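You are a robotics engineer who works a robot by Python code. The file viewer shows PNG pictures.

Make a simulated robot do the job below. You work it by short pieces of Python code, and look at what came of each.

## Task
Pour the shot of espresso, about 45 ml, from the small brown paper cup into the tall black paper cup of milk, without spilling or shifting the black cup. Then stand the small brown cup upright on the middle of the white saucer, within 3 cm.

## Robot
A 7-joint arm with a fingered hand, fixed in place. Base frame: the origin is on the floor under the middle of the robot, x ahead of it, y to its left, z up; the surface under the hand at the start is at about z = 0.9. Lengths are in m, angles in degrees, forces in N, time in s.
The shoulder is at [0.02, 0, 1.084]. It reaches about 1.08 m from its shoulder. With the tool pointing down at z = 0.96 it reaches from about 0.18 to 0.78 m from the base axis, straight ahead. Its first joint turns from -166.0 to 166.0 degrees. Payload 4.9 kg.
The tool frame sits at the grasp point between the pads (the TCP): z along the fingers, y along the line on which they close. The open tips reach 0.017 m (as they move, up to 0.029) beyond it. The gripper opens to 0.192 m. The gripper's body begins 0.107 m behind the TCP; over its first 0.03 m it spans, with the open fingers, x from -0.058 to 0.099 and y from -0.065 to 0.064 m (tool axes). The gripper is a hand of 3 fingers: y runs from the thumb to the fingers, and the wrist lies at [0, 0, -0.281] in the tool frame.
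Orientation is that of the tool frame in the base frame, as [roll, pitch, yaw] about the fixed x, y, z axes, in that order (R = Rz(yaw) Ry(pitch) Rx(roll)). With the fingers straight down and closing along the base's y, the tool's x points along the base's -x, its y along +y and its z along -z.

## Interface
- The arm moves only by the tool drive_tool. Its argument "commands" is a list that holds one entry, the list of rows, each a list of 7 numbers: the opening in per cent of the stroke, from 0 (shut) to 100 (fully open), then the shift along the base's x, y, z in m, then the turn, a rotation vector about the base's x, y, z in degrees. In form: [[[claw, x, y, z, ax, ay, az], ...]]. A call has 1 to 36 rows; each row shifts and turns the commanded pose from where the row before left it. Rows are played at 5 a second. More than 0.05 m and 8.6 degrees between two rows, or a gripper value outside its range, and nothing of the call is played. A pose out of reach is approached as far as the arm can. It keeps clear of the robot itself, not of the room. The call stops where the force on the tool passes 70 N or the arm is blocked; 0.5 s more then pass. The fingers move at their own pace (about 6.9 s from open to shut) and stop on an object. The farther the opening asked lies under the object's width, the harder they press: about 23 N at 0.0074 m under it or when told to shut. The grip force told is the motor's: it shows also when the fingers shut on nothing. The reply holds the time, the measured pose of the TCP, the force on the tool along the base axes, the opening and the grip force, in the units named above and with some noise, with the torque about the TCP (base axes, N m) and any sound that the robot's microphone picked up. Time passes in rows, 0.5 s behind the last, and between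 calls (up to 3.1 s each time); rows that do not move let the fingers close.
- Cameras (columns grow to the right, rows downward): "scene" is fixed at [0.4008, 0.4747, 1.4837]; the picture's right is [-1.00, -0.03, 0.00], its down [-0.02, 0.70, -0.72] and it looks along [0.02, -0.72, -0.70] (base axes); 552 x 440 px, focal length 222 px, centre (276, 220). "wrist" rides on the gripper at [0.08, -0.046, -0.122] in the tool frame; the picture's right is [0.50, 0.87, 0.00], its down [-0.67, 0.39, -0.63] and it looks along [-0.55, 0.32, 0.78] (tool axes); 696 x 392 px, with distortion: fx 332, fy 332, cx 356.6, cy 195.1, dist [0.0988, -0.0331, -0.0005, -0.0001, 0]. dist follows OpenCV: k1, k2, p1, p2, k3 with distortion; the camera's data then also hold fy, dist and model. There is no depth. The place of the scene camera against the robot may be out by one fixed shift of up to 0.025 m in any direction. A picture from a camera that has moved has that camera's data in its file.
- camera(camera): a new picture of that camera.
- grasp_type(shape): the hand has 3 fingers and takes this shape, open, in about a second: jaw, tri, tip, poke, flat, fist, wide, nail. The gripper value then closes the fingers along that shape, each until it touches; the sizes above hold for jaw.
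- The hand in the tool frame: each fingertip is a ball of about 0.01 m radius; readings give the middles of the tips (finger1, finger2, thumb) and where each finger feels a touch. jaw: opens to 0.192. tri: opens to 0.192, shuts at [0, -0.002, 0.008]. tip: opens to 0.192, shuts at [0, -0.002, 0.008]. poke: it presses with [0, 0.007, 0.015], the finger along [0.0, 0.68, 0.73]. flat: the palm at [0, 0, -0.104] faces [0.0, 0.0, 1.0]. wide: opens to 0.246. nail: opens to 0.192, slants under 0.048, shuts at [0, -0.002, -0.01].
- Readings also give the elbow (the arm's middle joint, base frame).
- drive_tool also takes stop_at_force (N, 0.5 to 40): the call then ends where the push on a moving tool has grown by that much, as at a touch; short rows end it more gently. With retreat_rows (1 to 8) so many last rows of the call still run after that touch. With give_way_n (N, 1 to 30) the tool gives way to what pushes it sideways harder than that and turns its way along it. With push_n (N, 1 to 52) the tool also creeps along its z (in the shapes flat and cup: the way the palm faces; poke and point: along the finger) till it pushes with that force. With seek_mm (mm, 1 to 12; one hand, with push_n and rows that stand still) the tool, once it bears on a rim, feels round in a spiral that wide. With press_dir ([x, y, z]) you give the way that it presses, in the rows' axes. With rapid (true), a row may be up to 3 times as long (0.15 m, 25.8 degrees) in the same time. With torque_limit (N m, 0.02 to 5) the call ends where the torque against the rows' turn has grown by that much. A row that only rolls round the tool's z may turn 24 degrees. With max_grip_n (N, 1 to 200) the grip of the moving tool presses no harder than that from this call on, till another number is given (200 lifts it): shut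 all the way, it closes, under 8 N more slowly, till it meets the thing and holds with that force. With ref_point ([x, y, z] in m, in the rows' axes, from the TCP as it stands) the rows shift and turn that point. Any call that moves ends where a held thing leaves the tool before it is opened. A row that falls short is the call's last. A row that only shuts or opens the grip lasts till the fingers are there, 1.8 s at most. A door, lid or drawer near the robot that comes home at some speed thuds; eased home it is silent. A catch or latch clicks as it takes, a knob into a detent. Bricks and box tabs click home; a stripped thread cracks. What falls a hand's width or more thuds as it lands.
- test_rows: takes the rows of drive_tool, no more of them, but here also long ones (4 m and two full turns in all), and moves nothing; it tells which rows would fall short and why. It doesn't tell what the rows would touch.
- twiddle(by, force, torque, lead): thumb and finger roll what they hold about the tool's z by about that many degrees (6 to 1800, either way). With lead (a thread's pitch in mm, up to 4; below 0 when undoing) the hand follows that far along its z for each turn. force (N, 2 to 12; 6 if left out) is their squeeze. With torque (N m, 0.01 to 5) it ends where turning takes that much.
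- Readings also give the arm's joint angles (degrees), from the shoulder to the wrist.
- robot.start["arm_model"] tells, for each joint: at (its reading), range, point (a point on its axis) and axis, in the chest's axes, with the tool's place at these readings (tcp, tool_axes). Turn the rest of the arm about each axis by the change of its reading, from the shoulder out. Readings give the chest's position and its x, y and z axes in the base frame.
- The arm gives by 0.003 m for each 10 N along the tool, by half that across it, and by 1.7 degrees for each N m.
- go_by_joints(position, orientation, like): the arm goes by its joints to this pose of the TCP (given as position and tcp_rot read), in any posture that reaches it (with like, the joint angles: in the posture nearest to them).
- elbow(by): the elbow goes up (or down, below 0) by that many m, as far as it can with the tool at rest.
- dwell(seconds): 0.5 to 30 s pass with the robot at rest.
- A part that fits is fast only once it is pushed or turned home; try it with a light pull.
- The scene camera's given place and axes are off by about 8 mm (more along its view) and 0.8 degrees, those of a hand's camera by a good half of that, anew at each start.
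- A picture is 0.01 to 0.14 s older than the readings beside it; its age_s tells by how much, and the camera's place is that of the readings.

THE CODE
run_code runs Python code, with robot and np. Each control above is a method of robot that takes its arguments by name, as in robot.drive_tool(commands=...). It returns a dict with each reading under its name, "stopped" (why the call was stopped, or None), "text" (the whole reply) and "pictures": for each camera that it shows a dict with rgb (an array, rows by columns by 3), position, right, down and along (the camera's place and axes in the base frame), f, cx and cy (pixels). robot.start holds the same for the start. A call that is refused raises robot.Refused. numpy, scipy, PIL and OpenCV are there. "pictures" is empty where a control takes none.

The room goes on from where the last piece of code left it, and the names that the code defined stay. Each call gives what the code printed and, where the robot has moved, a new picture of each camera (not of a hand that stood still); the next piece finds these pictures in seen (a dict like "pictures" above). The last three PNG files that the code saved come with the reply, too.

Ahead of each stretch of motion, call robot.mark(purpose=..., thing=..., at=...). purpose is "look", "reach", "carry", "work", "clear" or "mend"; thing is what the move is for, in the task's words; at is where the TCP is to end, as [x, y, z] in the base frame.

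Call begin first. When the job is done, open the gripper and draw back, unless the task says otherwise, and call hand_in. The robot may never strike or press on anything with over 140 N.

Request:
begin()

```text
The code runs in /workdir/runs/start0.
clock: 0.0
position: [0.3937, -0.1619, 1.2262]
tcp_rot: [179.9, 0.0, -180.0]
ft_force: [0.4, 0.2, 0.6]
moment: [0.01, -0.01, 0.0]
gripper_width: 0.192
grasp_force: 0.1
shape: jaw
fingertips: [[0.0908, 0.0529, 0.0081], [-0.0908, 0.053, 0.0079], [-0.0006, -0.1065, 0.0085]]
joint angles: [13.7, -9.2, 0.6, 95.7, 0.0, 92.8, -103.7]
elbow: [0.0056, 0.0033, 1.4468]
chest position: [0.0011, 0.0004, 1.0852]
chest axes: [[1.0, 0.0, 0.0], [0.0, 1.0, 0.0], [0.0, 0.0, 1.0]]
at 0 s; pictures: scene, wrist
```

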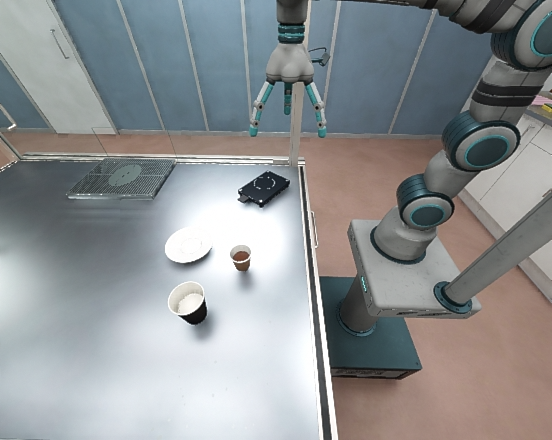

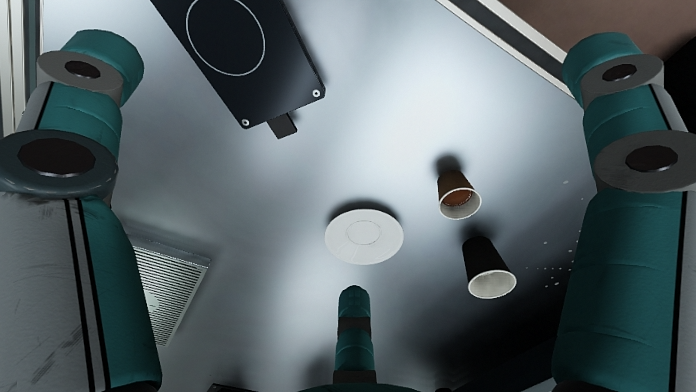

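```python
import numpy as np, cv2
from PIL import Image
s=robot.start
for k,v in s.items():
    if k!='pictures': print(k,v)
for c,p in s['pictures'].items():
    print(c,{k:v for k,v in p.items() if k!='rgb'})
def crop(p,box,sc,name):
    im=Image.fromarray(p['rgb']).crop(box); im=im.resize((im.width*sc,im.height*sc),Image.BICUBIC); im.save(name)
crop(s['pictures']['scene'],(150,210,290,340),8,'a.png')
crop(s['pictures']['wrist'],(310,140,540,320),5,'b.png')
```

```text
stopped None
text clock: 0.0
position: [0.3937, -0.1619, 1.2262]
tcp_rot: [179.9, 0.0, -180.0]
ft_force: [0.4, 0.2, 0.6]
moment: [0.01, -0.01, 0.0]
gripper_width: 0.192
grasp_force: 0.1
shape: jaw
fingertips: [[0.0908, 0.0529, 0.0081], [-0.0908, 0.053, 0.0079], [-0.0006, -0.1065, 0.0085]]
joint angles: [13.7, -9.2, 0.6, 95.7, 0.0, 92.8, -103.7]
elbow: [0.0056, 0.0033, 1.4468]
chest position: [0.0011, 0.0004, 1.0852]
chest axes: [[1.0, 0.0, 0.0], [0.0, 1.0, 0.0], [0.0, 0.0, 1.0]]
clock 0.0
position [0.3937, -0.1619, 1.2262]
tcp_rot [179.9, 0.0, -180.0]
ft_force [0.4, 0.2, 0.6]
moment [0.01, -0.01, 0.0]
gripper_width 0.192
grasp_force 0.1
shape jaw
fingertips [[0.0908, 0.0529, 0.0081], [-0.0908, 0.053, 0.0079], [-0.0006, -0.1065, 0.0085]]
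joint angles [13.7, -9.2, 0.6, 95.7, 0.0, 92.8, -103.7]
elbow [0.0056, 0.0033, 1.4468]
chest position [0.0011, 0.0004, 1.0852]
chest axes [[1.0, 0.0, 0.0], [0.0, 1.0, 0.0], [0.0, 0.0, 1.0]]
arm_model {'at': [13.74, -9.16, 0.59, 95.72, -0.01, 92.84, -103.74], 'range': [[-164.0, 164.0], [-84.0, 118.0], [-26.0, 95.0], [2.0, 147.0], [-164.0, 164.0], [-115.0, 115.0], [-172.0, 172.0]], 'point': [[0.02, 0.0, -0.1732], [0.02, 0.0, 0.0002], [-0.008, 0.0068, 0.1788], [0.0038, 0.0039, 0.3635], [0.1327, -0.0276, 0.4098], [0.3944, -0.1618, 0.4241], [0.3944, -0.1618, 0.3541]], 'axis': [[0.0, 0.0, -1.0], [0.2375, 0.9714, 0.0], [0.2375, 0.9714, 0.0], [0.2375, 0.9714, 0.0], [0.9702, -0.2372, 0.0497], [0.2375, 0.9714, -0.0002], [0.0002, -0.0002, -1.0]], 'slides': [False, False, False, False, False, False, False], 'tcp': [0.3945, -0.1619, 0.1429], 'tool_axes': [[-1.0, 0.0, -0.0002], [0.0, 1.0, -0.0002], [0.0002, -0.0002, -1.0]]}
scene {'position': array([0.4008, 0.4747, 1.4837]), 'right': array([-0.9994, -0.0335,  0.    ]), 'down': array([-0.0234,  0.6978, -0.7159]), 'along': array([ 0.024 , -0.7155, -0.6982]), 'f': 222.3, 'cx': 276.0, 'cy': 220.0, 'age_s': 0.095}
wrist {'position': array([ 0.3153, -0.2085,  1.3489]), 'right': array([-5.00e-01,  8.66e-01, -6.00e-04]), 'down': array([0.6695, 0.3869, 0.6342]), 'along': array([ 0.5495,  0.3167, -0.7732]), 'f': 332.0, 'cx': 356.6, 'cy': 195.1, 'fy': 332.0, 'dist': array([ 0.0988, -0.0331, -0.0005, -0.0001,  0.    ]), 'model': 'radial', 'age_s': 0.023}
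at 0 s; pictures: a.png, b.png
```

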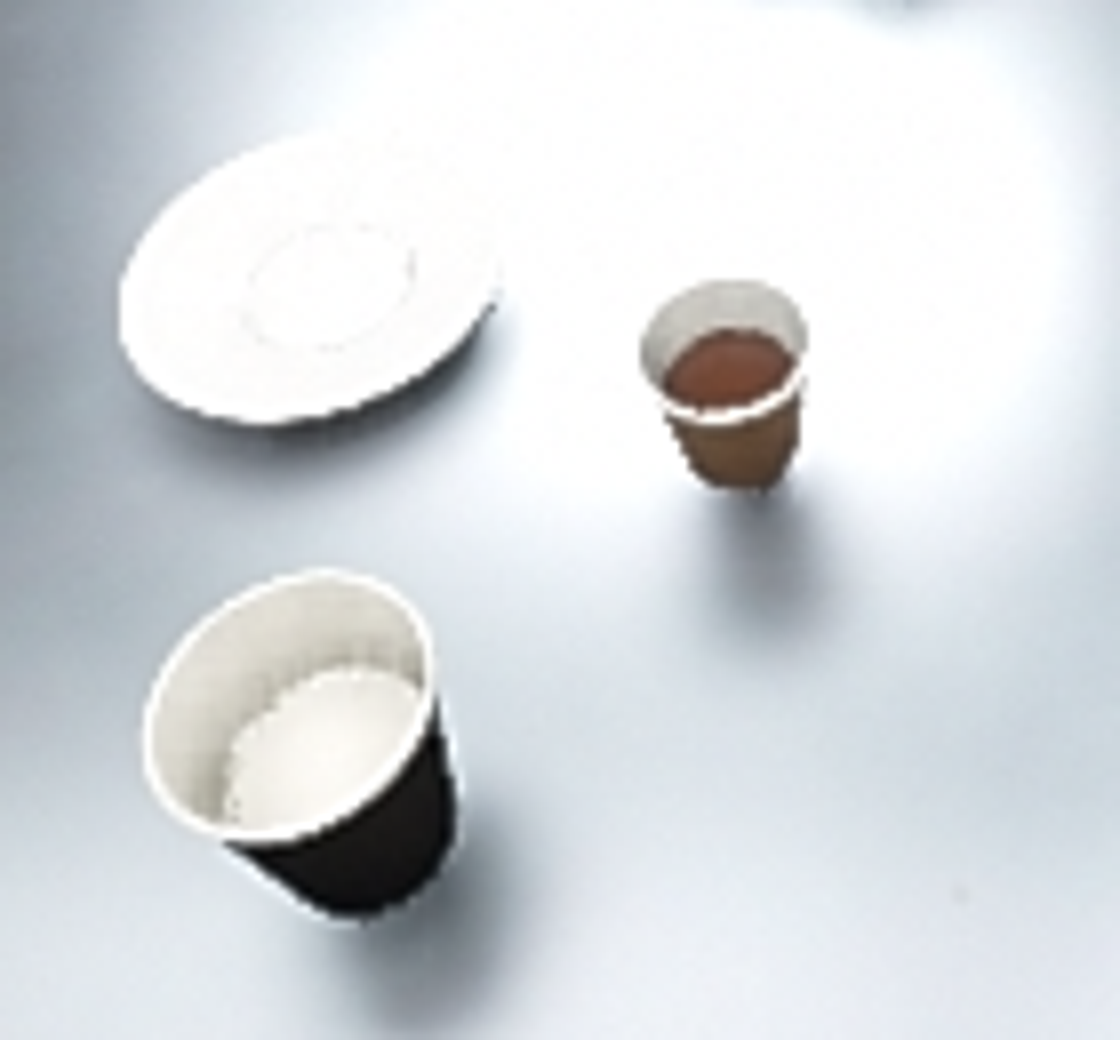

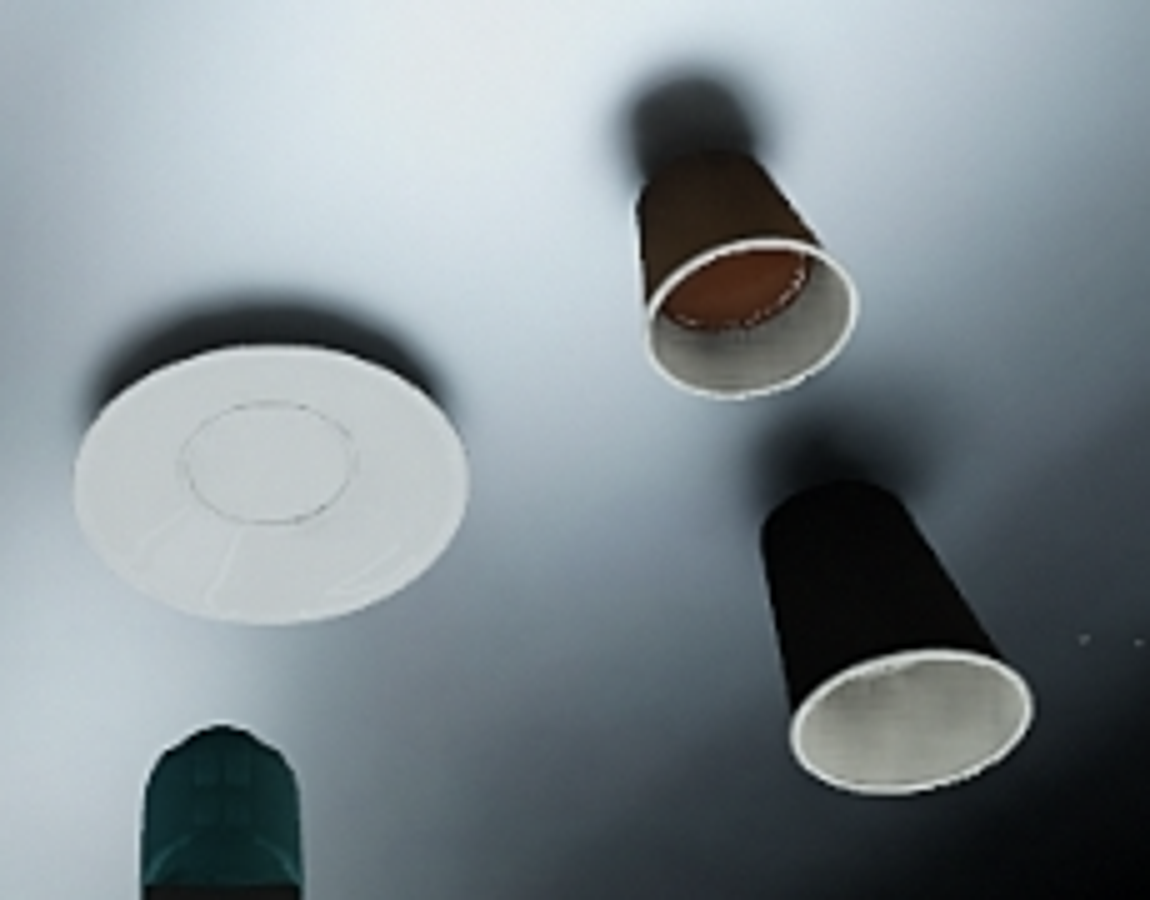

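```python
from scipy.optimize import least_squares
from scipy.spatial.transform import Rotation as Rot
def Kof(p): return np.array([[p['f'],0,p['cx']],[0,p.get('fy',p['f']),p['cy']],[0,0,1.]])
def ray(p,uv):
    uv=np.array(uv,float).reshape(-1,1,2)
    n=cv2.undistortPoints(uv,Kof(p),np.array(p.get('dist',np.zeros(5)),float)).reshape(-1,2)
    d=n[:,:1]*p['right']+n[:,1:]*p['down']+p['along']
    return d/np.linalg.norm(d,axis=1,keepdims=True)
def onz(p,uv,z):
    d=ray(p,uv); o=np.array(p['position']); return o+d*((z-o[2])/d[:,2:3])
def proj(p,P):
    P=np.array(P,float).reshape(-1,3)-p['position']
    C=np.stack([P@p['right'],P@p['down'],P@p['along']],1)
    return cv2.projectPoints(C,np.zeros(3),np.zeros(3),Kof(p),np.array(p.get('dist',np.zeros(5)),float))[0].reshape(-1,2)
def un(pts,org,sc): return (np.array(pts,float)+0.5)/sc-0.5+org
S0=s['pictures']['scene'];W0=s['pictures']['wrist']
data={
'brown':(un([(640,350),(665,302),(735,277),(790,296),(810,340),(785,392),(715,418),(665,402)],(150,210),8),
         un([(648,330),(680,276),(770,243),(830,258),(856,303),(820,366),(735,397),(672,378)],(310,140),5)),
'black':(un([(146,740),(185,650),(250,594),(330,570),(400,595),(432,670),(400,755),(330,818),(250,838),(180,812)],(150,210),8),
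         un([(793,735),(830,682),(930,652),(1000,665),(1031,707),(990,764),(890,793),(820,778)],(310,140),5)),
'saucer':(un([(118,310),(150,225),(230,158),(497,290),(440,360),(350,408),(260,422),(165,393)],(150,210),8),
         un([(74,482),(120,395),(265,345),(410,390),(469,480),(420,575),(275,625),(130,580)],(310,140),5)),
'well':(un([(247,300),(280,243),(350,225),(412,268),(385,325),(315,350)],(150,210),8),
         un([(183,462),(210,417),(270,402),(330,418),(355,462),(325,508),(270,524),(210,506)],(310,140),5))}
def circ(P):
    A=np.c_[2*P[:,:2],np.ones(len(P))];b=(P[:,:2]**2).sum(1);x=np.linalg.lstsq(A,b,rcond=None)[0]
    r=np.sqrt(x[2]+x[0]**2+x[1]**2);return np.round([x[0],x[1],r,np.std(np.linalg.norm(P[:,:2]-x[:2],axis=1))],4)
for k,(a,b) in data.items():
    def f(x): return np.r_[np.linalg.norm(onz(S0,a,x[2])[:,:2]-x[:2],axis=1)-x[3],np.linalg.norm(onz(W0,b,x[2])[:,:2]-x[:2],axis=1)-x[3]]
    c=onz(S0,a,0.95).mean(0)
    r=least_squares(f,[c[0],c[1],.95,.04]);print(k,r.x.round(4),np.std(r.fun))
    for z in (r.x[2]-.01,r.x[2],r.x[2]+.01): print('  ',round(z,3),circ(onz(S0,a,z)),circ(onz(W0,b,z)))
R0=Rot.from_euler('xyz',s['tcp_rot'],degrees=True).as_matrix()
tips=np.array(s['fingertips'])@R0.T+s['position']
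print(proj(S0,tips),proj(W0,tips))
crop(S0,(230,0,350,150),7,'a.png')
crop(S0,(0,0,552,440),2,'b.png')
```

```text
brown [0.5187 0.0875 0.9725 0.0304] 0.0018802211564276057
   0.962 [5.185e-01 8.050e-02 3.140e-02 4.000e-04] [5.266e-01 9.490e-02 3.070e-02 3.000e-04]
   0.972 [5.163e-01 8.810e-02 3.080e-02 4.000e-04] [5.211e-01 8.710e-02 2.990e-02 3.000e-04]
   0.982 [5.14e-01 9.57e-02 3.02e-02 4.00e-04] [5.156e-01 7.920e-02 2.910e-02 3.000e-04]
black [0.6195 0.2367 0.9965 0.0397] 0.0019184813088294864
   0.986 [0.6217 0.2322 0.0409 0.0007] [6.308e-01 2.486e-01 4.030e-02 4.000e-04]
   0.996 [0.6172 0.237  0.0401 0.0007] [6.221e-01 2.360e-01 3.920e-02 4.000e-04]
   1.006 [0.6128 0.2419 0.0392 0.0007] [6.134e-01 2.233e-01 3.810e-02 4.000e-04]
saucer [0.695  0.0241 0.9323 0.074 ] 0.002796509549641825
   0.922 [0.7002 0.0127 0.0788 0.0008] [0.7025 0.03   0.0735 0.001 ]
   0.932 [0.6949 0.0209 0.0774 0.0008] [0.6934 0.0244 0.0718 0.001 ]
   0.942 [0.6895 0.0292 0.076  0.0008] [0.6843 0.0188 0.07   0.001 ]
well [0.6929 0.0228 0.9187 0.0325] 0.0013022743175331113
   0.909 [0.6993 0.0146 0.0339 0.0011] [7.006e-01 2.850e-02 3.260e-02 3.000e-04]
   0.919 [0.6941 0.0226 0.0333 0.0011] [6.919e-01 2.310e-02 3.190e-02 3.000e-04]
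   0.929 [0.6889 0.0306 0.0327 0.001 ] [6.831e-01 1.770e-02 3.110e-02 3.000e-04]
[[319.44731068 140.45593478]
 [252.4396637  139.41236582]
 [285.72699154 118.41788102]] [[613.83975774  48.35824101]
 [359.18727729 297.66195435]
 [103.18296976  46.18078715]]
at 0 s; pictures: a.png, b.png
```

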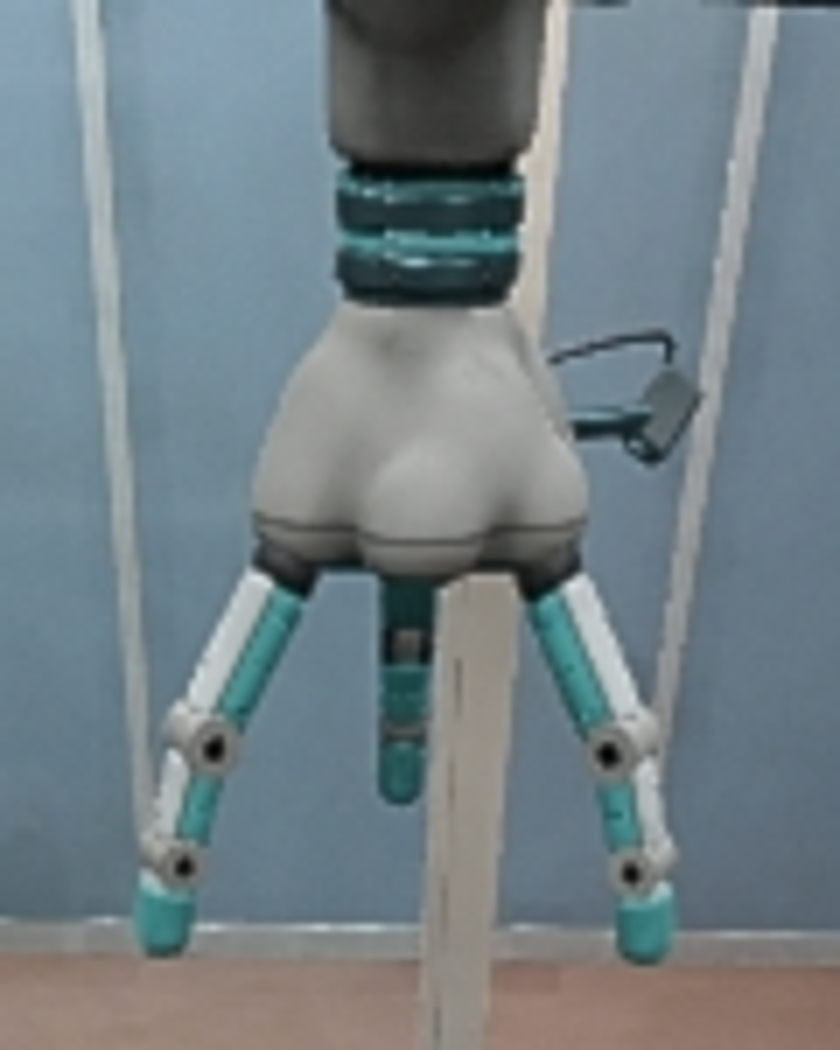

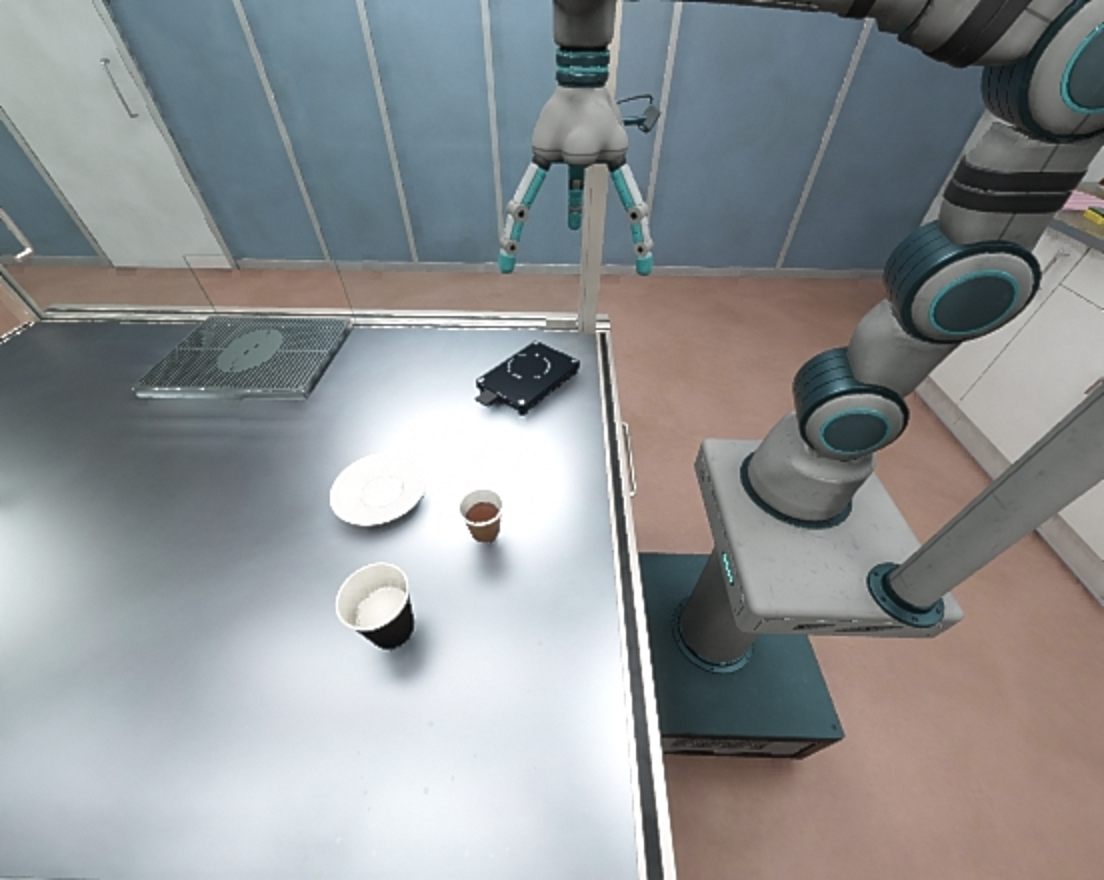

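```python
def adj(p,dx,rv):
    q=dict(p);R=Rot.from_rotvec(rv).as_matrix()
    q['position']=np.array(p['position'])+dx
    for k in('right','down','along'): q[k]=R@np.array(p[k])
    return q
tipuv=un([(645,935),(163,928),(400,783)],(230,0),7)
names=list(data)
def f(x):
    S=adj(S0,x[:3],x[3:6]);W=adj(W0,R0@x[6:9],R0@x[9:12])
    res=[x[:3]/.015,x[3:6]/np.radians(.6),x[6:9]/.003,x[9:12]/np.radians(.35),(proj(S,tips)-tipuv).ravel()/.6]
    for i,k in enumerate(names):
        c=x[12+4*i:16+4*i]
        for P,uv in zip((S,W),data[k]):
            res.append((np.linalg.norm(onz(P,uv,c[2])[:,:2]-c[:2],axis=1)-c[3])/.001)
    return np.concatenate(res)
x0=np.r_[np.zeros(12),.5187,.0875,.9725,.03,.6195,.2367,.9965,.04,.695,.024,.93,.074,.693,.023,.918,.032]
r=least_squares(f,x0);X=r.x
print(X[:12].round(4));print(X[12:].reshape(-1,4).round(4),r.cost)
print(np.sqrt(np.diag(np.linalg.inv(r.jac.T@r.jac)))[12:].reshape(-1,4).round(4))
S=adj(S0,X[:3],X[3:6]);W=adj(W0,R0@X[6:9],R0@X[9:12])
# bottoms
for k,i,uw,us in (('brown',0,[(645,185),(670,160),(710,148),(745,152)],[(700,478),(740,489),(775,482)]),('black',1,[(765,520),(795,492),(840,479),(885,488)],[(330,910),(365,918),(415,895),(448,850)])):
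    c=X[12+4*i:16+4*i]
    g=lambda y:np.r_[np.linalg.norm(onz(W,un(uw,(310,140),5),y[0])[:,:2]-c[:2],axis=1)-y[1],np.linalg.norm(onz(S,un(us,(150,210),8),y[0])[:,:2]-c[:2],axis=1)-y[1]]
    q=least_squares(g,[.9,.025]);print(k,q.x,q.fun.round(4), g([.9,0]).round(4))
am=s['arm_model'];chest=np.array([0,0,1.084])
def fk(q):
    R=np.eye(3);t=np.zeros(3);pts=[]
    for i in range(7):
        p=np.array(am['point'][i]);a=np.array(am['axis'][i]);a=a/np.linalg.norm(a)
        pts.append(R@p+t+chest)
        Ri=Rot.from_rotvec(a*np.radians(q[i]-am['at'][i])).as_matrix()
        t=t+R@(p-Ri@p);R=R@Ri
    return R@np.array(am['tcp'])+t+chest,R@np.array(am['tool_axes']).T,np.array(pts)
def ik(p,R,q0):
    lo,hi=np.array(am['range']).T
    def g(q):
        a,b,_=fk(q);return np.r_[(a-p)*1000,np.degrees(Rot.from_matrix(b@R.T).as_rotvec())*5,(q-q0)*.02]
    r=least_squares(g,np.clip(q0,lo+.01,hi-.01),bounds=(lo,hi));return r.x,np.abs(r.fun[:6]).max()
Rdown=np.diag([-1.,1,-1])
for az in(-70,-90,-110):
    d=np.array([np.cos(np.radians(az)),np.sin(np.radians(az)),0]);ax=np.cross([0,0,1],d)
    Ry=Rot.from_euler('z',az+30,degrees=True).as_matrix()@Rdown
    q=np.array(am['at']);print(az)
    for p,t in [((.52,.09,.945),-18),((.62,.27,1.07),-18),((.62,.27,1.06),10),((.62,.27,1.04),35),((.62,.26,1.04),60),((.62,.25,1.04),90)]:
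        q,e=ik(np.array(p),Rot.from_rotvec(ax*np.radians(t)).as_matrix()@Ry,q);print(t,q.round(0),round(e,2),fk(q)[2][[3,5]].round(2).tolist())
```

```text
[ 0.0088 -0.0091 -0.0117  0.0172  0.0082 -0.0056  0.0052  0.0011 -0.0008
  0.0023  0.0065 -0.0039]
[[0.5166 0.0944 0.9631 0.0303]
 [0.6153 0.241  0.9914 0.0391]
 [0.6915 0.0305 0.9221 0.0736]
 [0.6908 0.0297 0.9072 0.0324]] 22.84194855702134
[[0.0025 0.0034 0.0039 0.0004]
 [0.0035 0.0043 0.0042 0.0005]
 [0.0037 0.0036 0.0047 0.0008]
 [0.0038 0.0036 0.0048 0.0004]]
brown [0.90008449 0.02072791] [ 0.0008  0.0007  0.0001  0.0006 -0.0004 -0.0018  0.0001] [0.0214 0.0213 0.0208 0.0213 0.0203 0.0189 0.0207]
black [0.89956807 0.02656817] [ 0.0001 -0.0002 -0.     -0.0002 -0.0007  0.001   0.0006 -0.0005] [0.0269 0.0268 0.027  0.0266 0.026  0.0277 0.0274 0.0262]
-70
-18 [-27.   3.  21. 102. -21.  57. -10.] 0.01 [[0.13, 0.06, 1.41], [0.49, 0.17, 1.21]]
-18 [-37.  33.   6.  62. -17.  85. -11.] 0.01 [[0.21, 0.15, 1.35], [0.59, 0.35, 1.34]]
10 [-26.  31.   5.  61.  10.  82. -25.] 0.0 [[0.23, 0.1, 1.36], [0.64, 0.22, 1.34]]
35 [-15.  34.   6.  60.  35.  84. -40.] 0.0 [[0.26, 0.06, 1.35], [0.68, 0.12, 1.27]]
60 [ -6.  41.   7.  57.  57.  94. -50.] 0.0 [[0.3, 0.03, 1.31], [0.7, 0.03, 1.18]]
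90 [  0.  54.   9.  52.  81. 108. -56.] 0.0 [[0.34, -0.0, 1.24], [0.72, -0.01, 1.04]]
-90
-18 [-27.   9.  19.  97. -18.  64.   6.] 0.01 [[0.15, 0.07, 1.4], [0.52, 0.18, 1.21]]
-18 [-36.  41.   2.  54. -14.  94.   6.] 0.01 [[0.24, 0.16, 1.33], [0.62, 0.36, 1.34]]
10 [-26.  28.   5.  66.   9.  77.  -6.] 0.0 [[0.21, 0.1, 1.37], [0.62, 0.22, 1.34]]
35 [-15.  23.   9.  73.  36.  69. -26.] 0.0 [[0.21, 0.05, 1.38], [0.62, 0.11, 1.27]]
60 [ -5.  25.  13.  75.  63.  75. -48.] 0.0 [[0.24, 0.02, 1.36], [0.62, 0.02, 1.18]]
90 [  3.  35.  18.  72.  88.  92. -65.] 0.0 [[0.29, -0.01, 1.31], [0.62, -0.03, 1.04]]
-110
-18 [-25.  14.  16.  93. -13.  70.  21.] 0.01 [[0.17, 0.07, 1.4], [0.55, 0.17, 1.21]]
-18 [-35.  49.  -2.  45. -11. 103.  23.] 0.02 [[0.26, 0.17, 1.3], [0.65, 0.35, 1.34]]
10 [-27.  25.   5.  71.   7.  72.  15.] 0.01 [[0.2, 0.09, 1.38], [0.6, 0.22, 1.34]]
35 [-18.  14.  11.  84.  34.  53.  -9.] 0.01 [[0.17, 0.05, 1.41], [0.56, 0.12, 1.27]]
60 [ -6.  10.  19.  88.  71.  55. -45.] 0.01 [[0.18, 0.02, 1.4], [0.54, 0.03, 1.18]]
90 [  3.  19.  29.  86. 102.  78. -75.] 0.0 [[0.24, -0.01, 1.35], [0.52, -0.01, 1.04]]
at 0 s; pictures: none, as the robot has not moved
```

```python
from scipy.spatial.transform import Slerp
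az=-100
d=np.array([np.cos(np.radians(az)),np.sin(np.radians(az)),0]);ax=np.cross([0,0,1],d)
Rt=lambda t:Rot.from_rotvec(ax*np.radians(t)).as_matrix()
Rg=Rt(-15)@Rot.from_euler('z',az+30,degrees=True).as_matrix()@Rdown
cur=[np.array(s['position']),R0.copy(),100.]
def mkrows(poses,start=None):
    p,R,_=start or cur;rows=[]
    for P,Q,g in poses:
        rows.append([float(g),*map(float,P-p),*map(float,np.degrees(Rot.from_matrix(Q@R.T).as_rotvec()))]);p,R=P,Q
    return rows
def play(poses,**kw):
    global cur,last
    last=robot.drive_tool(commands=[mkrows(poses)],**kw)
    cur=[np.array(poses[-1][0]),poses[-1][1],poses[-1][2]]
    print(last['text']);print('stopped',last['stopped'],'aim',cur[0].round(4),Rot.from_matrix(cur[1]).as_euler('xyz',degrees=True).round(1));return last
sm=lambda u:u*u*(3-2*u)
def bez(pts,u):
    pts=[np.array(p,float) for p in pts]
    while len(pts)>1: pts=[a*(1-u)+b*u for a,b in zip(pts,pts[1:])]
    return pts[0]
def path(via,R,g,n):
    sl=Slerp([0,1],Rot.from_matrix([cur[1],R]))
    return [(bez([cur[0]]+via,sm(i/n)),sl(sm(i/n)).as_matrix(),cur[2]+(g-cur[2])*i/n) for i in range(1,n+1)]
Pg=np.array([.5166,.0944,.942])-.008*Rg[:,2]
Ppre=Pg-.06*Rg[:,2]
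ps=path([Ppre-.09*Rg[:,2],Ppre],Rg,48,19)
print(robot.test_rows(commands=[mkrows(ps)])['text'])
robot.mark(purpose='reach',thing='small brown paper cup',at=Pg.tolist())
play(ps)
```

```text
every row is in reach
fingertips at the last pose, as now bent (base frame): [[0.538, 0.21, 0.973], [0.601, 0.044, 1.014], [0.421, 0.076, 1.014]]
clock: 4.2
position: [0.5213, 0.1122, 1.0087]
tcp_rot: [-172.2, 13.0, 111.0]
ft_force: [0.0, -0.3, -0.3]
moment: [-0.06, -0.02, -0.01]
gripper_width: 0.0919
grasp_force: 0.1
shape: jaw
fingertips: [[0.0467, 0.0277, 0.0071], [-0.0465, 0.0265, 0.006], [-0.0004, -0.056, 0.0076]]
joint angles: [-26.6, 10.1, 12.6, 92.9, -12.5, 73.8, 11.0]
elbow: [0.144, 0.0632, 1.4123]
joints allow a turn about the tool's z of: [160.0, -180.0]
chest position: [0.0012, 0.0005, 1.0852]
chest axes: [[1.0, 0.0, -0.0001], [0.0, 1.0, -0.0001], [0.0001, 0.0001, 1.0]]
stopped None aim [0.5197 0.1117 1.0077] [-172.4   13.   110.9]
at 4 s; pictures: scene, wrist
```

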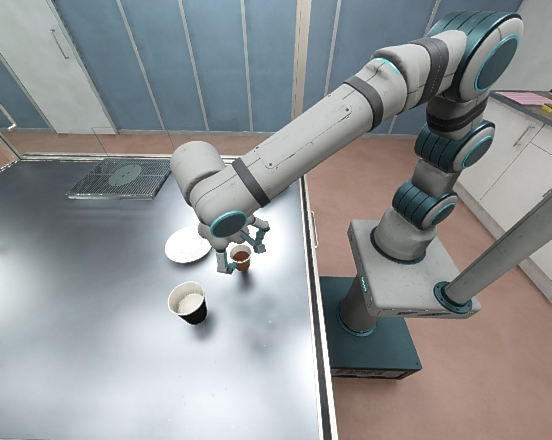

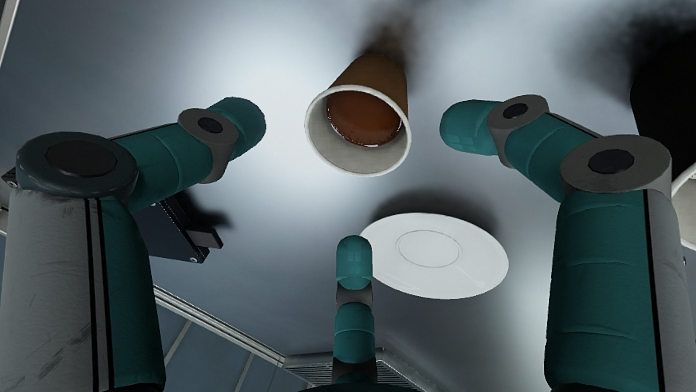

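```python
W1=seen['wrist'];S1=seen['scene'];L1=last
Rof=lambda r:Rot.from_euler('xyz',r['tcp_rot'],degrees=True).as_matrix()
R1=Rof(L1)
def ring(c,r,R=np.eye(3),n=60):
    t=np.linspace(0,2*np.pi,n);return np.array(c)+r*(np.c_[np.cos(t),np.sin(t),0*t]@R.T)
def over(p,curves,box,sc,name):
    im=np.array(Image.fromarray(p['rgb']).crop(box).resize(((box[2]-box[0])*sc,(box[3]-box[1])*sc),Image.BICUBIC))
    for C in curves:
        for u in (proj(p,C)-box[:2]+.5)*sc-.5:
            if np.abs(u).max()<5000: cv2.circle(im,tuple(int(round(a)) for a in u),1,(255,0,0),-1)
    Image.fromarray(im).save(name)
Wc=lambda p,R:adj(p,R@X[6:9],R@X[9:12])
cs=[ring(c[:3],c[3]) for c in X[12:].reshape(-1,4)]+[ring([X[12],X[13],.9],.021)]
over(Wc(W1,R1),cs,(280,40,530,310),4,'a.png')
over(adj(S1,X[:3],X[3:6]),cs+[np.array(L1['fingertips'])@R1.T+L1['position']],(150,200,290,335),8,'b.png')
```

```text
at 4 s; pictures: a.png, b.png
```

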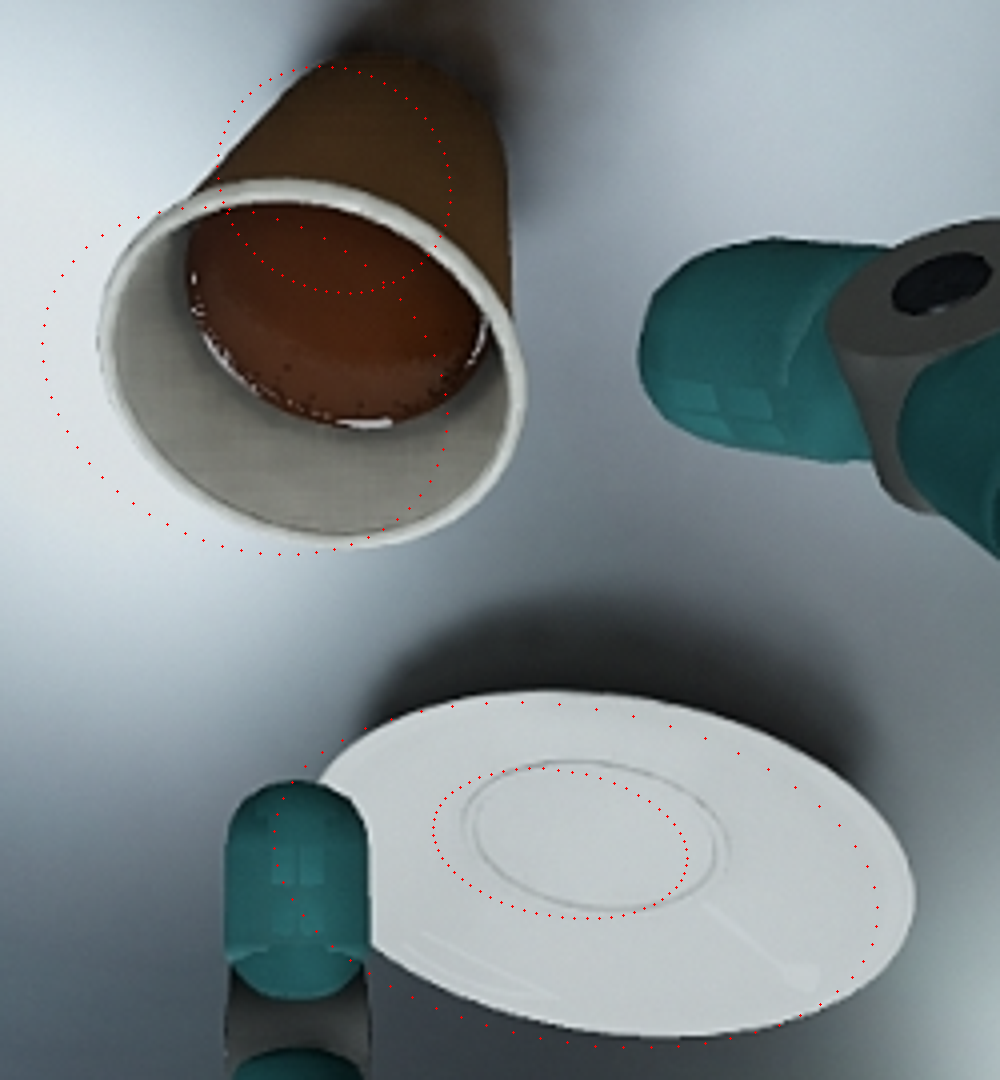

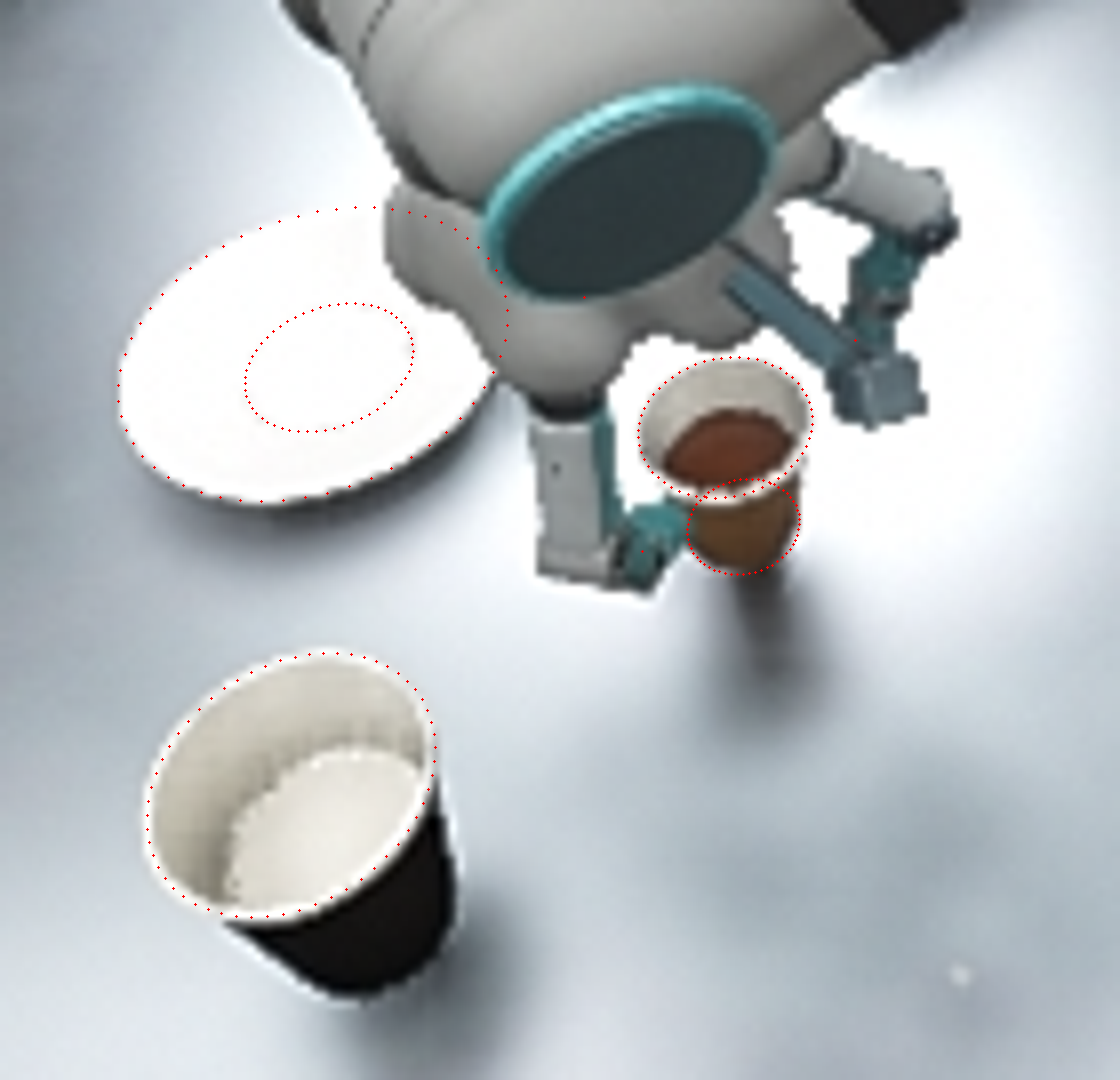

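```python
tips1=np.array(L1['fingertips'])@R1.T+L1['position']
print(proj(W1,tips1),(W1['position']-L1['position'])@R1,(W0['position']-s['position'])@R0,W1['age_s'])
print(np.array([W1[k] for k in('right','down','along')])@R1,np.array([W0[k] for k in('right','down','along')])@R0)
def ball(p,c,r=.01):
    v=c-p['position'];v/=np.linalg.norm(v);a=np.cross(v,[0,0,1.]);a/=np.linalg.norm(a);return ring(c,r,np.c_[a,np.cross(v,a),v],30)
over(W1,[ball(W1,c) for c in tips1],(190,70,520,310),4,'a.png')
over(W0,[ball(W0,c) for c in tips],(40,10,670,340),2,'b.png')
W1b=robot.camera(camera='wrist');print(W1b['text']);W1b=W1b['pictures']['wrist'];print(W1b['position'],W1['position'])
crop(W1b,(280,40,530,310),4,'c.png')
```

```text
[[469.9422932  119.13183461]
 [356.50882274 248.98660745]
 [240.75923007 116.47876436]] [ 0.07875649 -0.04631249 -0.12264101] [ 0.0784     -0.04638578 -0.12278115] 0.019
[[ 0.50029403  0.86585241 -0.00335582]
 [-0.67207061  0.38586497 -0.6320397 ]
 [-0.54595375  0.31836786  0.77496131]] [[ 0.5         0.86599763  0.00211145]
 [-0.6695      0.3880063  -0.63352377]
 [-0.5495      0.31535003  0.77375157]]
taken
[0.4562 0.2002 1.1155] [0.4562 0.2002 1.1155]
at 4 s; pictures: a.png, b.png, c.png
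```

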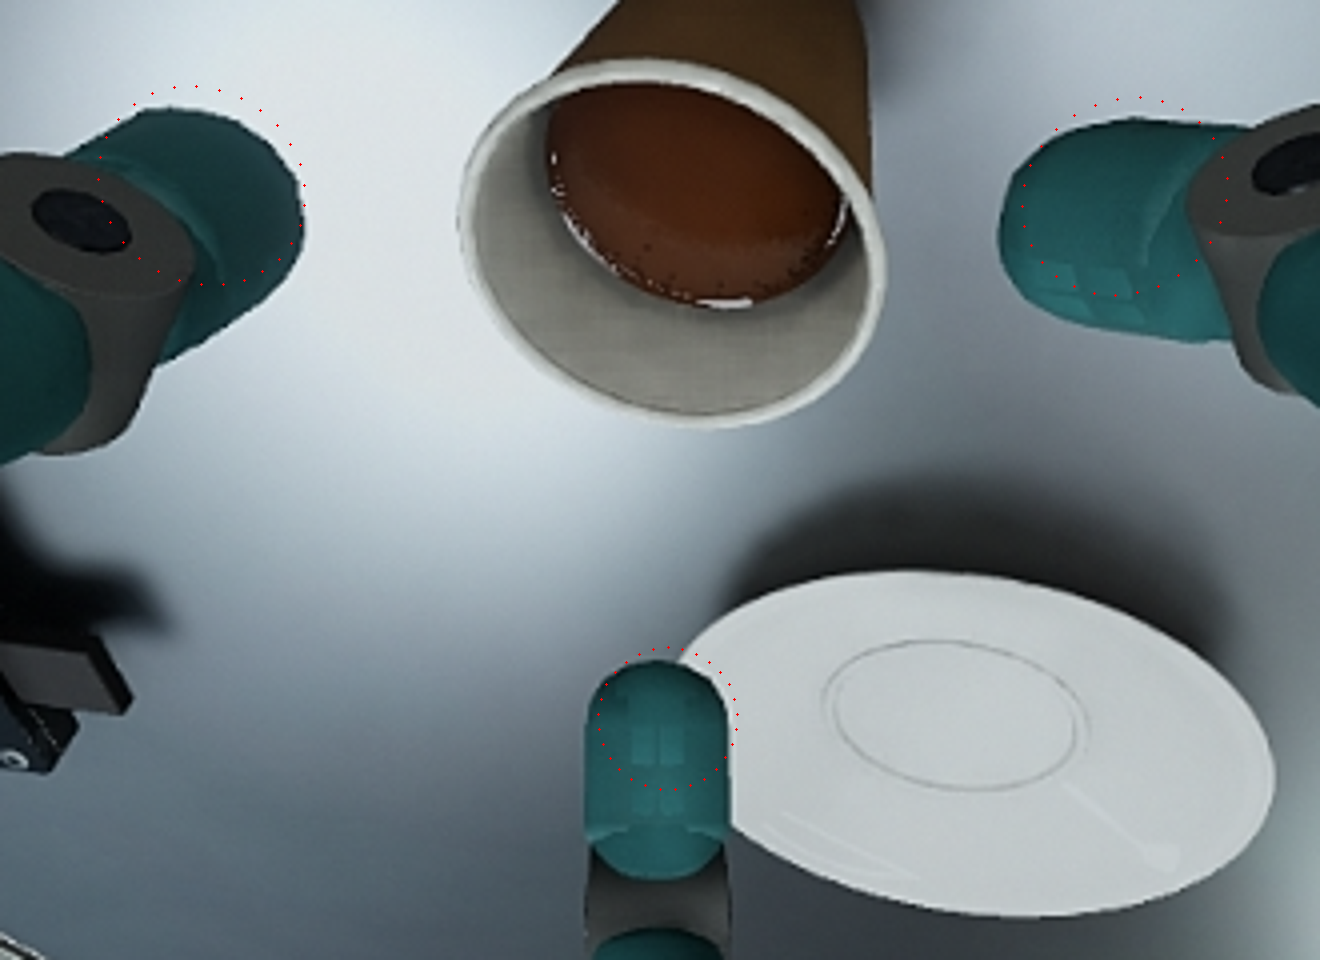

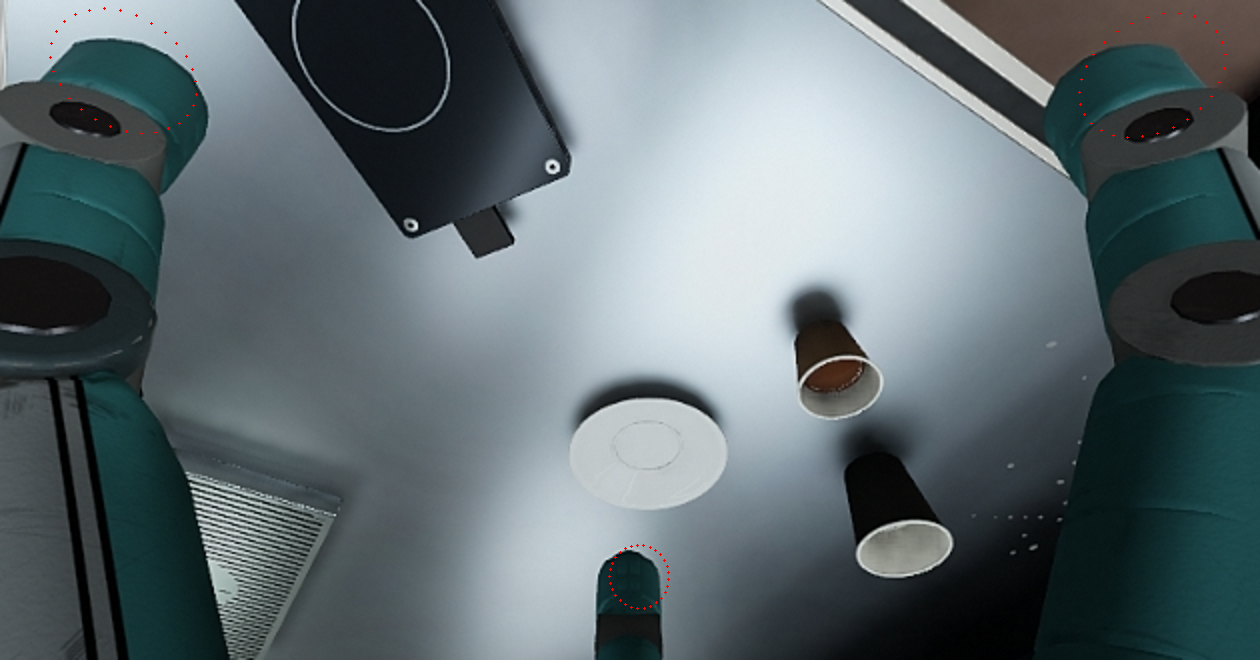

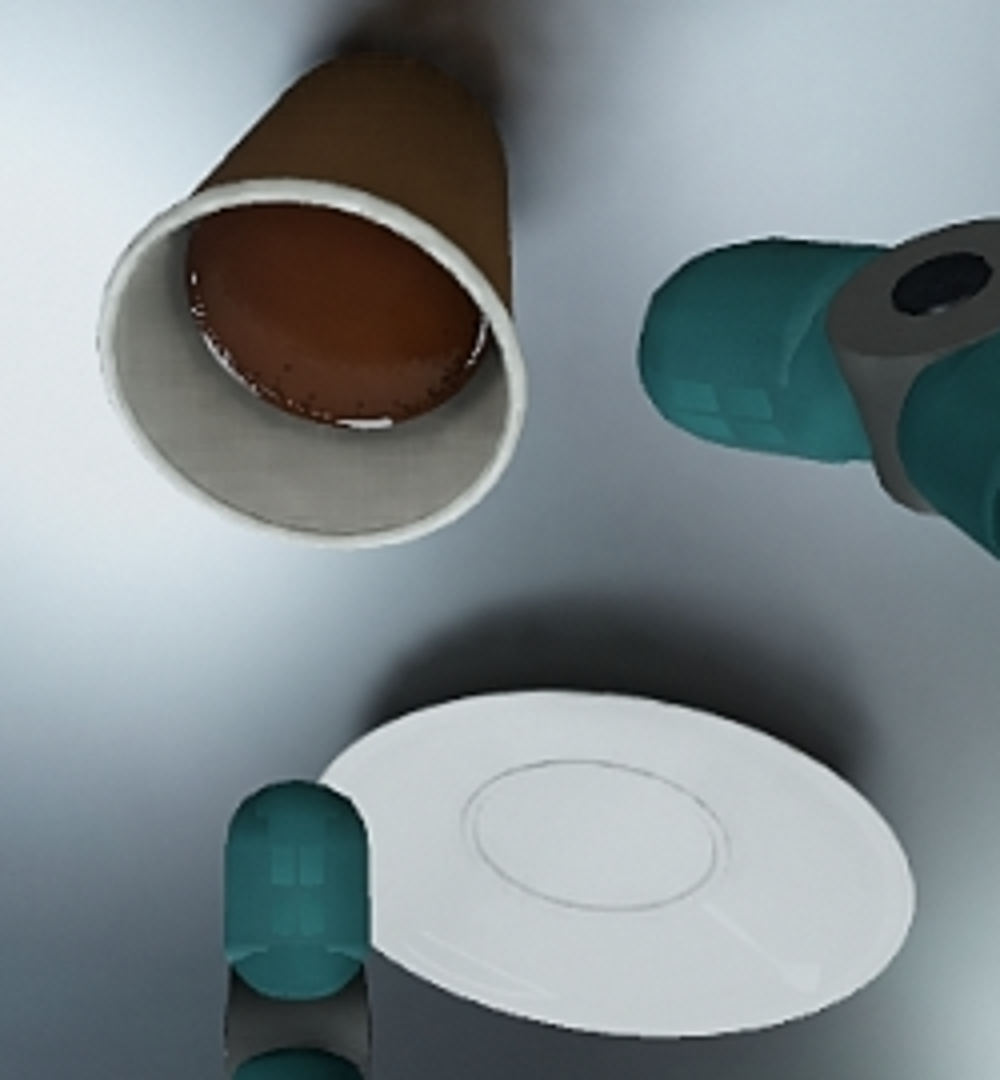

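```python
d1={'brown':un([(107,350),(135,260),(200,203),(280,190),(370,207),(450,258),(505,330),(517,400),(490,475),(420,527),(345,540),(260,525),(180,478),(125,415)],(280,40),4),
'saucer':un([(322,777),(400,718),(550,690),(700,713),(830,778),(915,895),(850,995),(680,1037),(500,1010),(375,948)],(280,40),4),
'well':un([(468,825),(505,775),(580,760),(670,782),(722,845),(690,895),(610,911),(520,888)],(280,40),4)}
wt1=proj(W1,tips1)+[(-5.5,6),(-2.4,3.4),(-.5,5)]
views=[(W0,R0,{k:data[k][1] for k in names}),(W1,R1,d1)]
def cam(x,j):
    p,R,_=views[j];e=x[28+6*j:34+6*j];return adj(p,R@x[6:9]+e[:3],R@x[9:12]+e[3:])
def f(x):
    S=adj(S0,x[:3],x[3:6])
    res=[x[:3]/.015,x[3:6]/np.radians(.7),x[6:9]/.003,x[9:12]/np.radians(.4),(proj(S,tips)-tipuv).ravel()/.8,(proj(adj(W1,R1@x[6:9],R1@x[9:12]),tips1)-wt1).ravel()/2]
    for j in range(len(views)):
        e=x[28+6*j:34+6*j];res+=[e[:3]/.001,e[3:]/np.radians(.15)]
    for i,k in enumerate(names):
        c=x[12+4*i:16+4*i]
        for P,uv,sg in [(S,data[k][0],.0012)]+[(cam(x,j),v[2][k],.0006) for j,v in enumerate(views) if k in v[2]]:
            res.append((np.linalg.norm(onz(P,uv,c[2])[:,:2]-c[:2],axis=1)-c[3])/(sg*(2 if i>1 else 1)))
    return np.concatenate(res)
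r=least_squares(f,np.r_[X[:28],np.zeros(12)]);X=r.x
print(X[:12].round(4));print(X[12:28].reshape(-1,4).round(4),r.cost,X[28:].round(4));print(r.fun[:24].round(1))
print(np.sqrt(np.diag(np.linalg.inv(r.jac.T@r.jac)))[12:28].reshape(-1,4).round(4))
cs=[ring(c[:3],c[3]) for c in X[12:28].reshape(-1,4)]+[ring([X[12],X[13],.9],.021),ring([X[16],X[17],.9],.0266)]
over(cam(X,1),cs,(280,0,696,310),3,'a.png')
over(cam(X,0),cs,(310,140,540,320),5,'b.png')
over(adj(S0,X[:3],X[3:6]),cs,(150,200,290,335),8,'c.png')
```

```text
[ 0.0109  0.0014 -0.0092  0.015   0.0041 -0.0094  0.0024 -0.0005 -0.0014
  0.0017  0.0057 -0.0033]
[[0.5218 0.0972 0.9584 0.0309]
 [0.622  0.2458 0.9871 0.0398]
 [0.6983 0.0317 0.9175 0.0743]
 [0.6981 0.031  0.9025 0.0329]] 16.979510780916456 [-0.0004  0.0001  0.0002 -0.0004  0.0013  0.0003 -0.0003 -0.0002  0.0001
 -0.0005 -0.0002  0.0001]
[ 0.7  0.1 -0.6  1.2  0.3 -0.8  0.8 -0.2 -0.5  0.2  0.8 -0.5  0.1 -0.1
  1.1 -0.1  0.2 -0.3  0.2 -0.  -0.  -0.3 -0.   0.2]
[[0.0012 0.0012 0.0016 0.0002]
 [0.0017 0.0016 0.0021 0.0002]
 [0.0018 0.0015 0.0021 0.0004]
 [0.0018 0.0015 0.0022 0.0003]]
at 4 s; pictures: a.png, b.png, c.png
```

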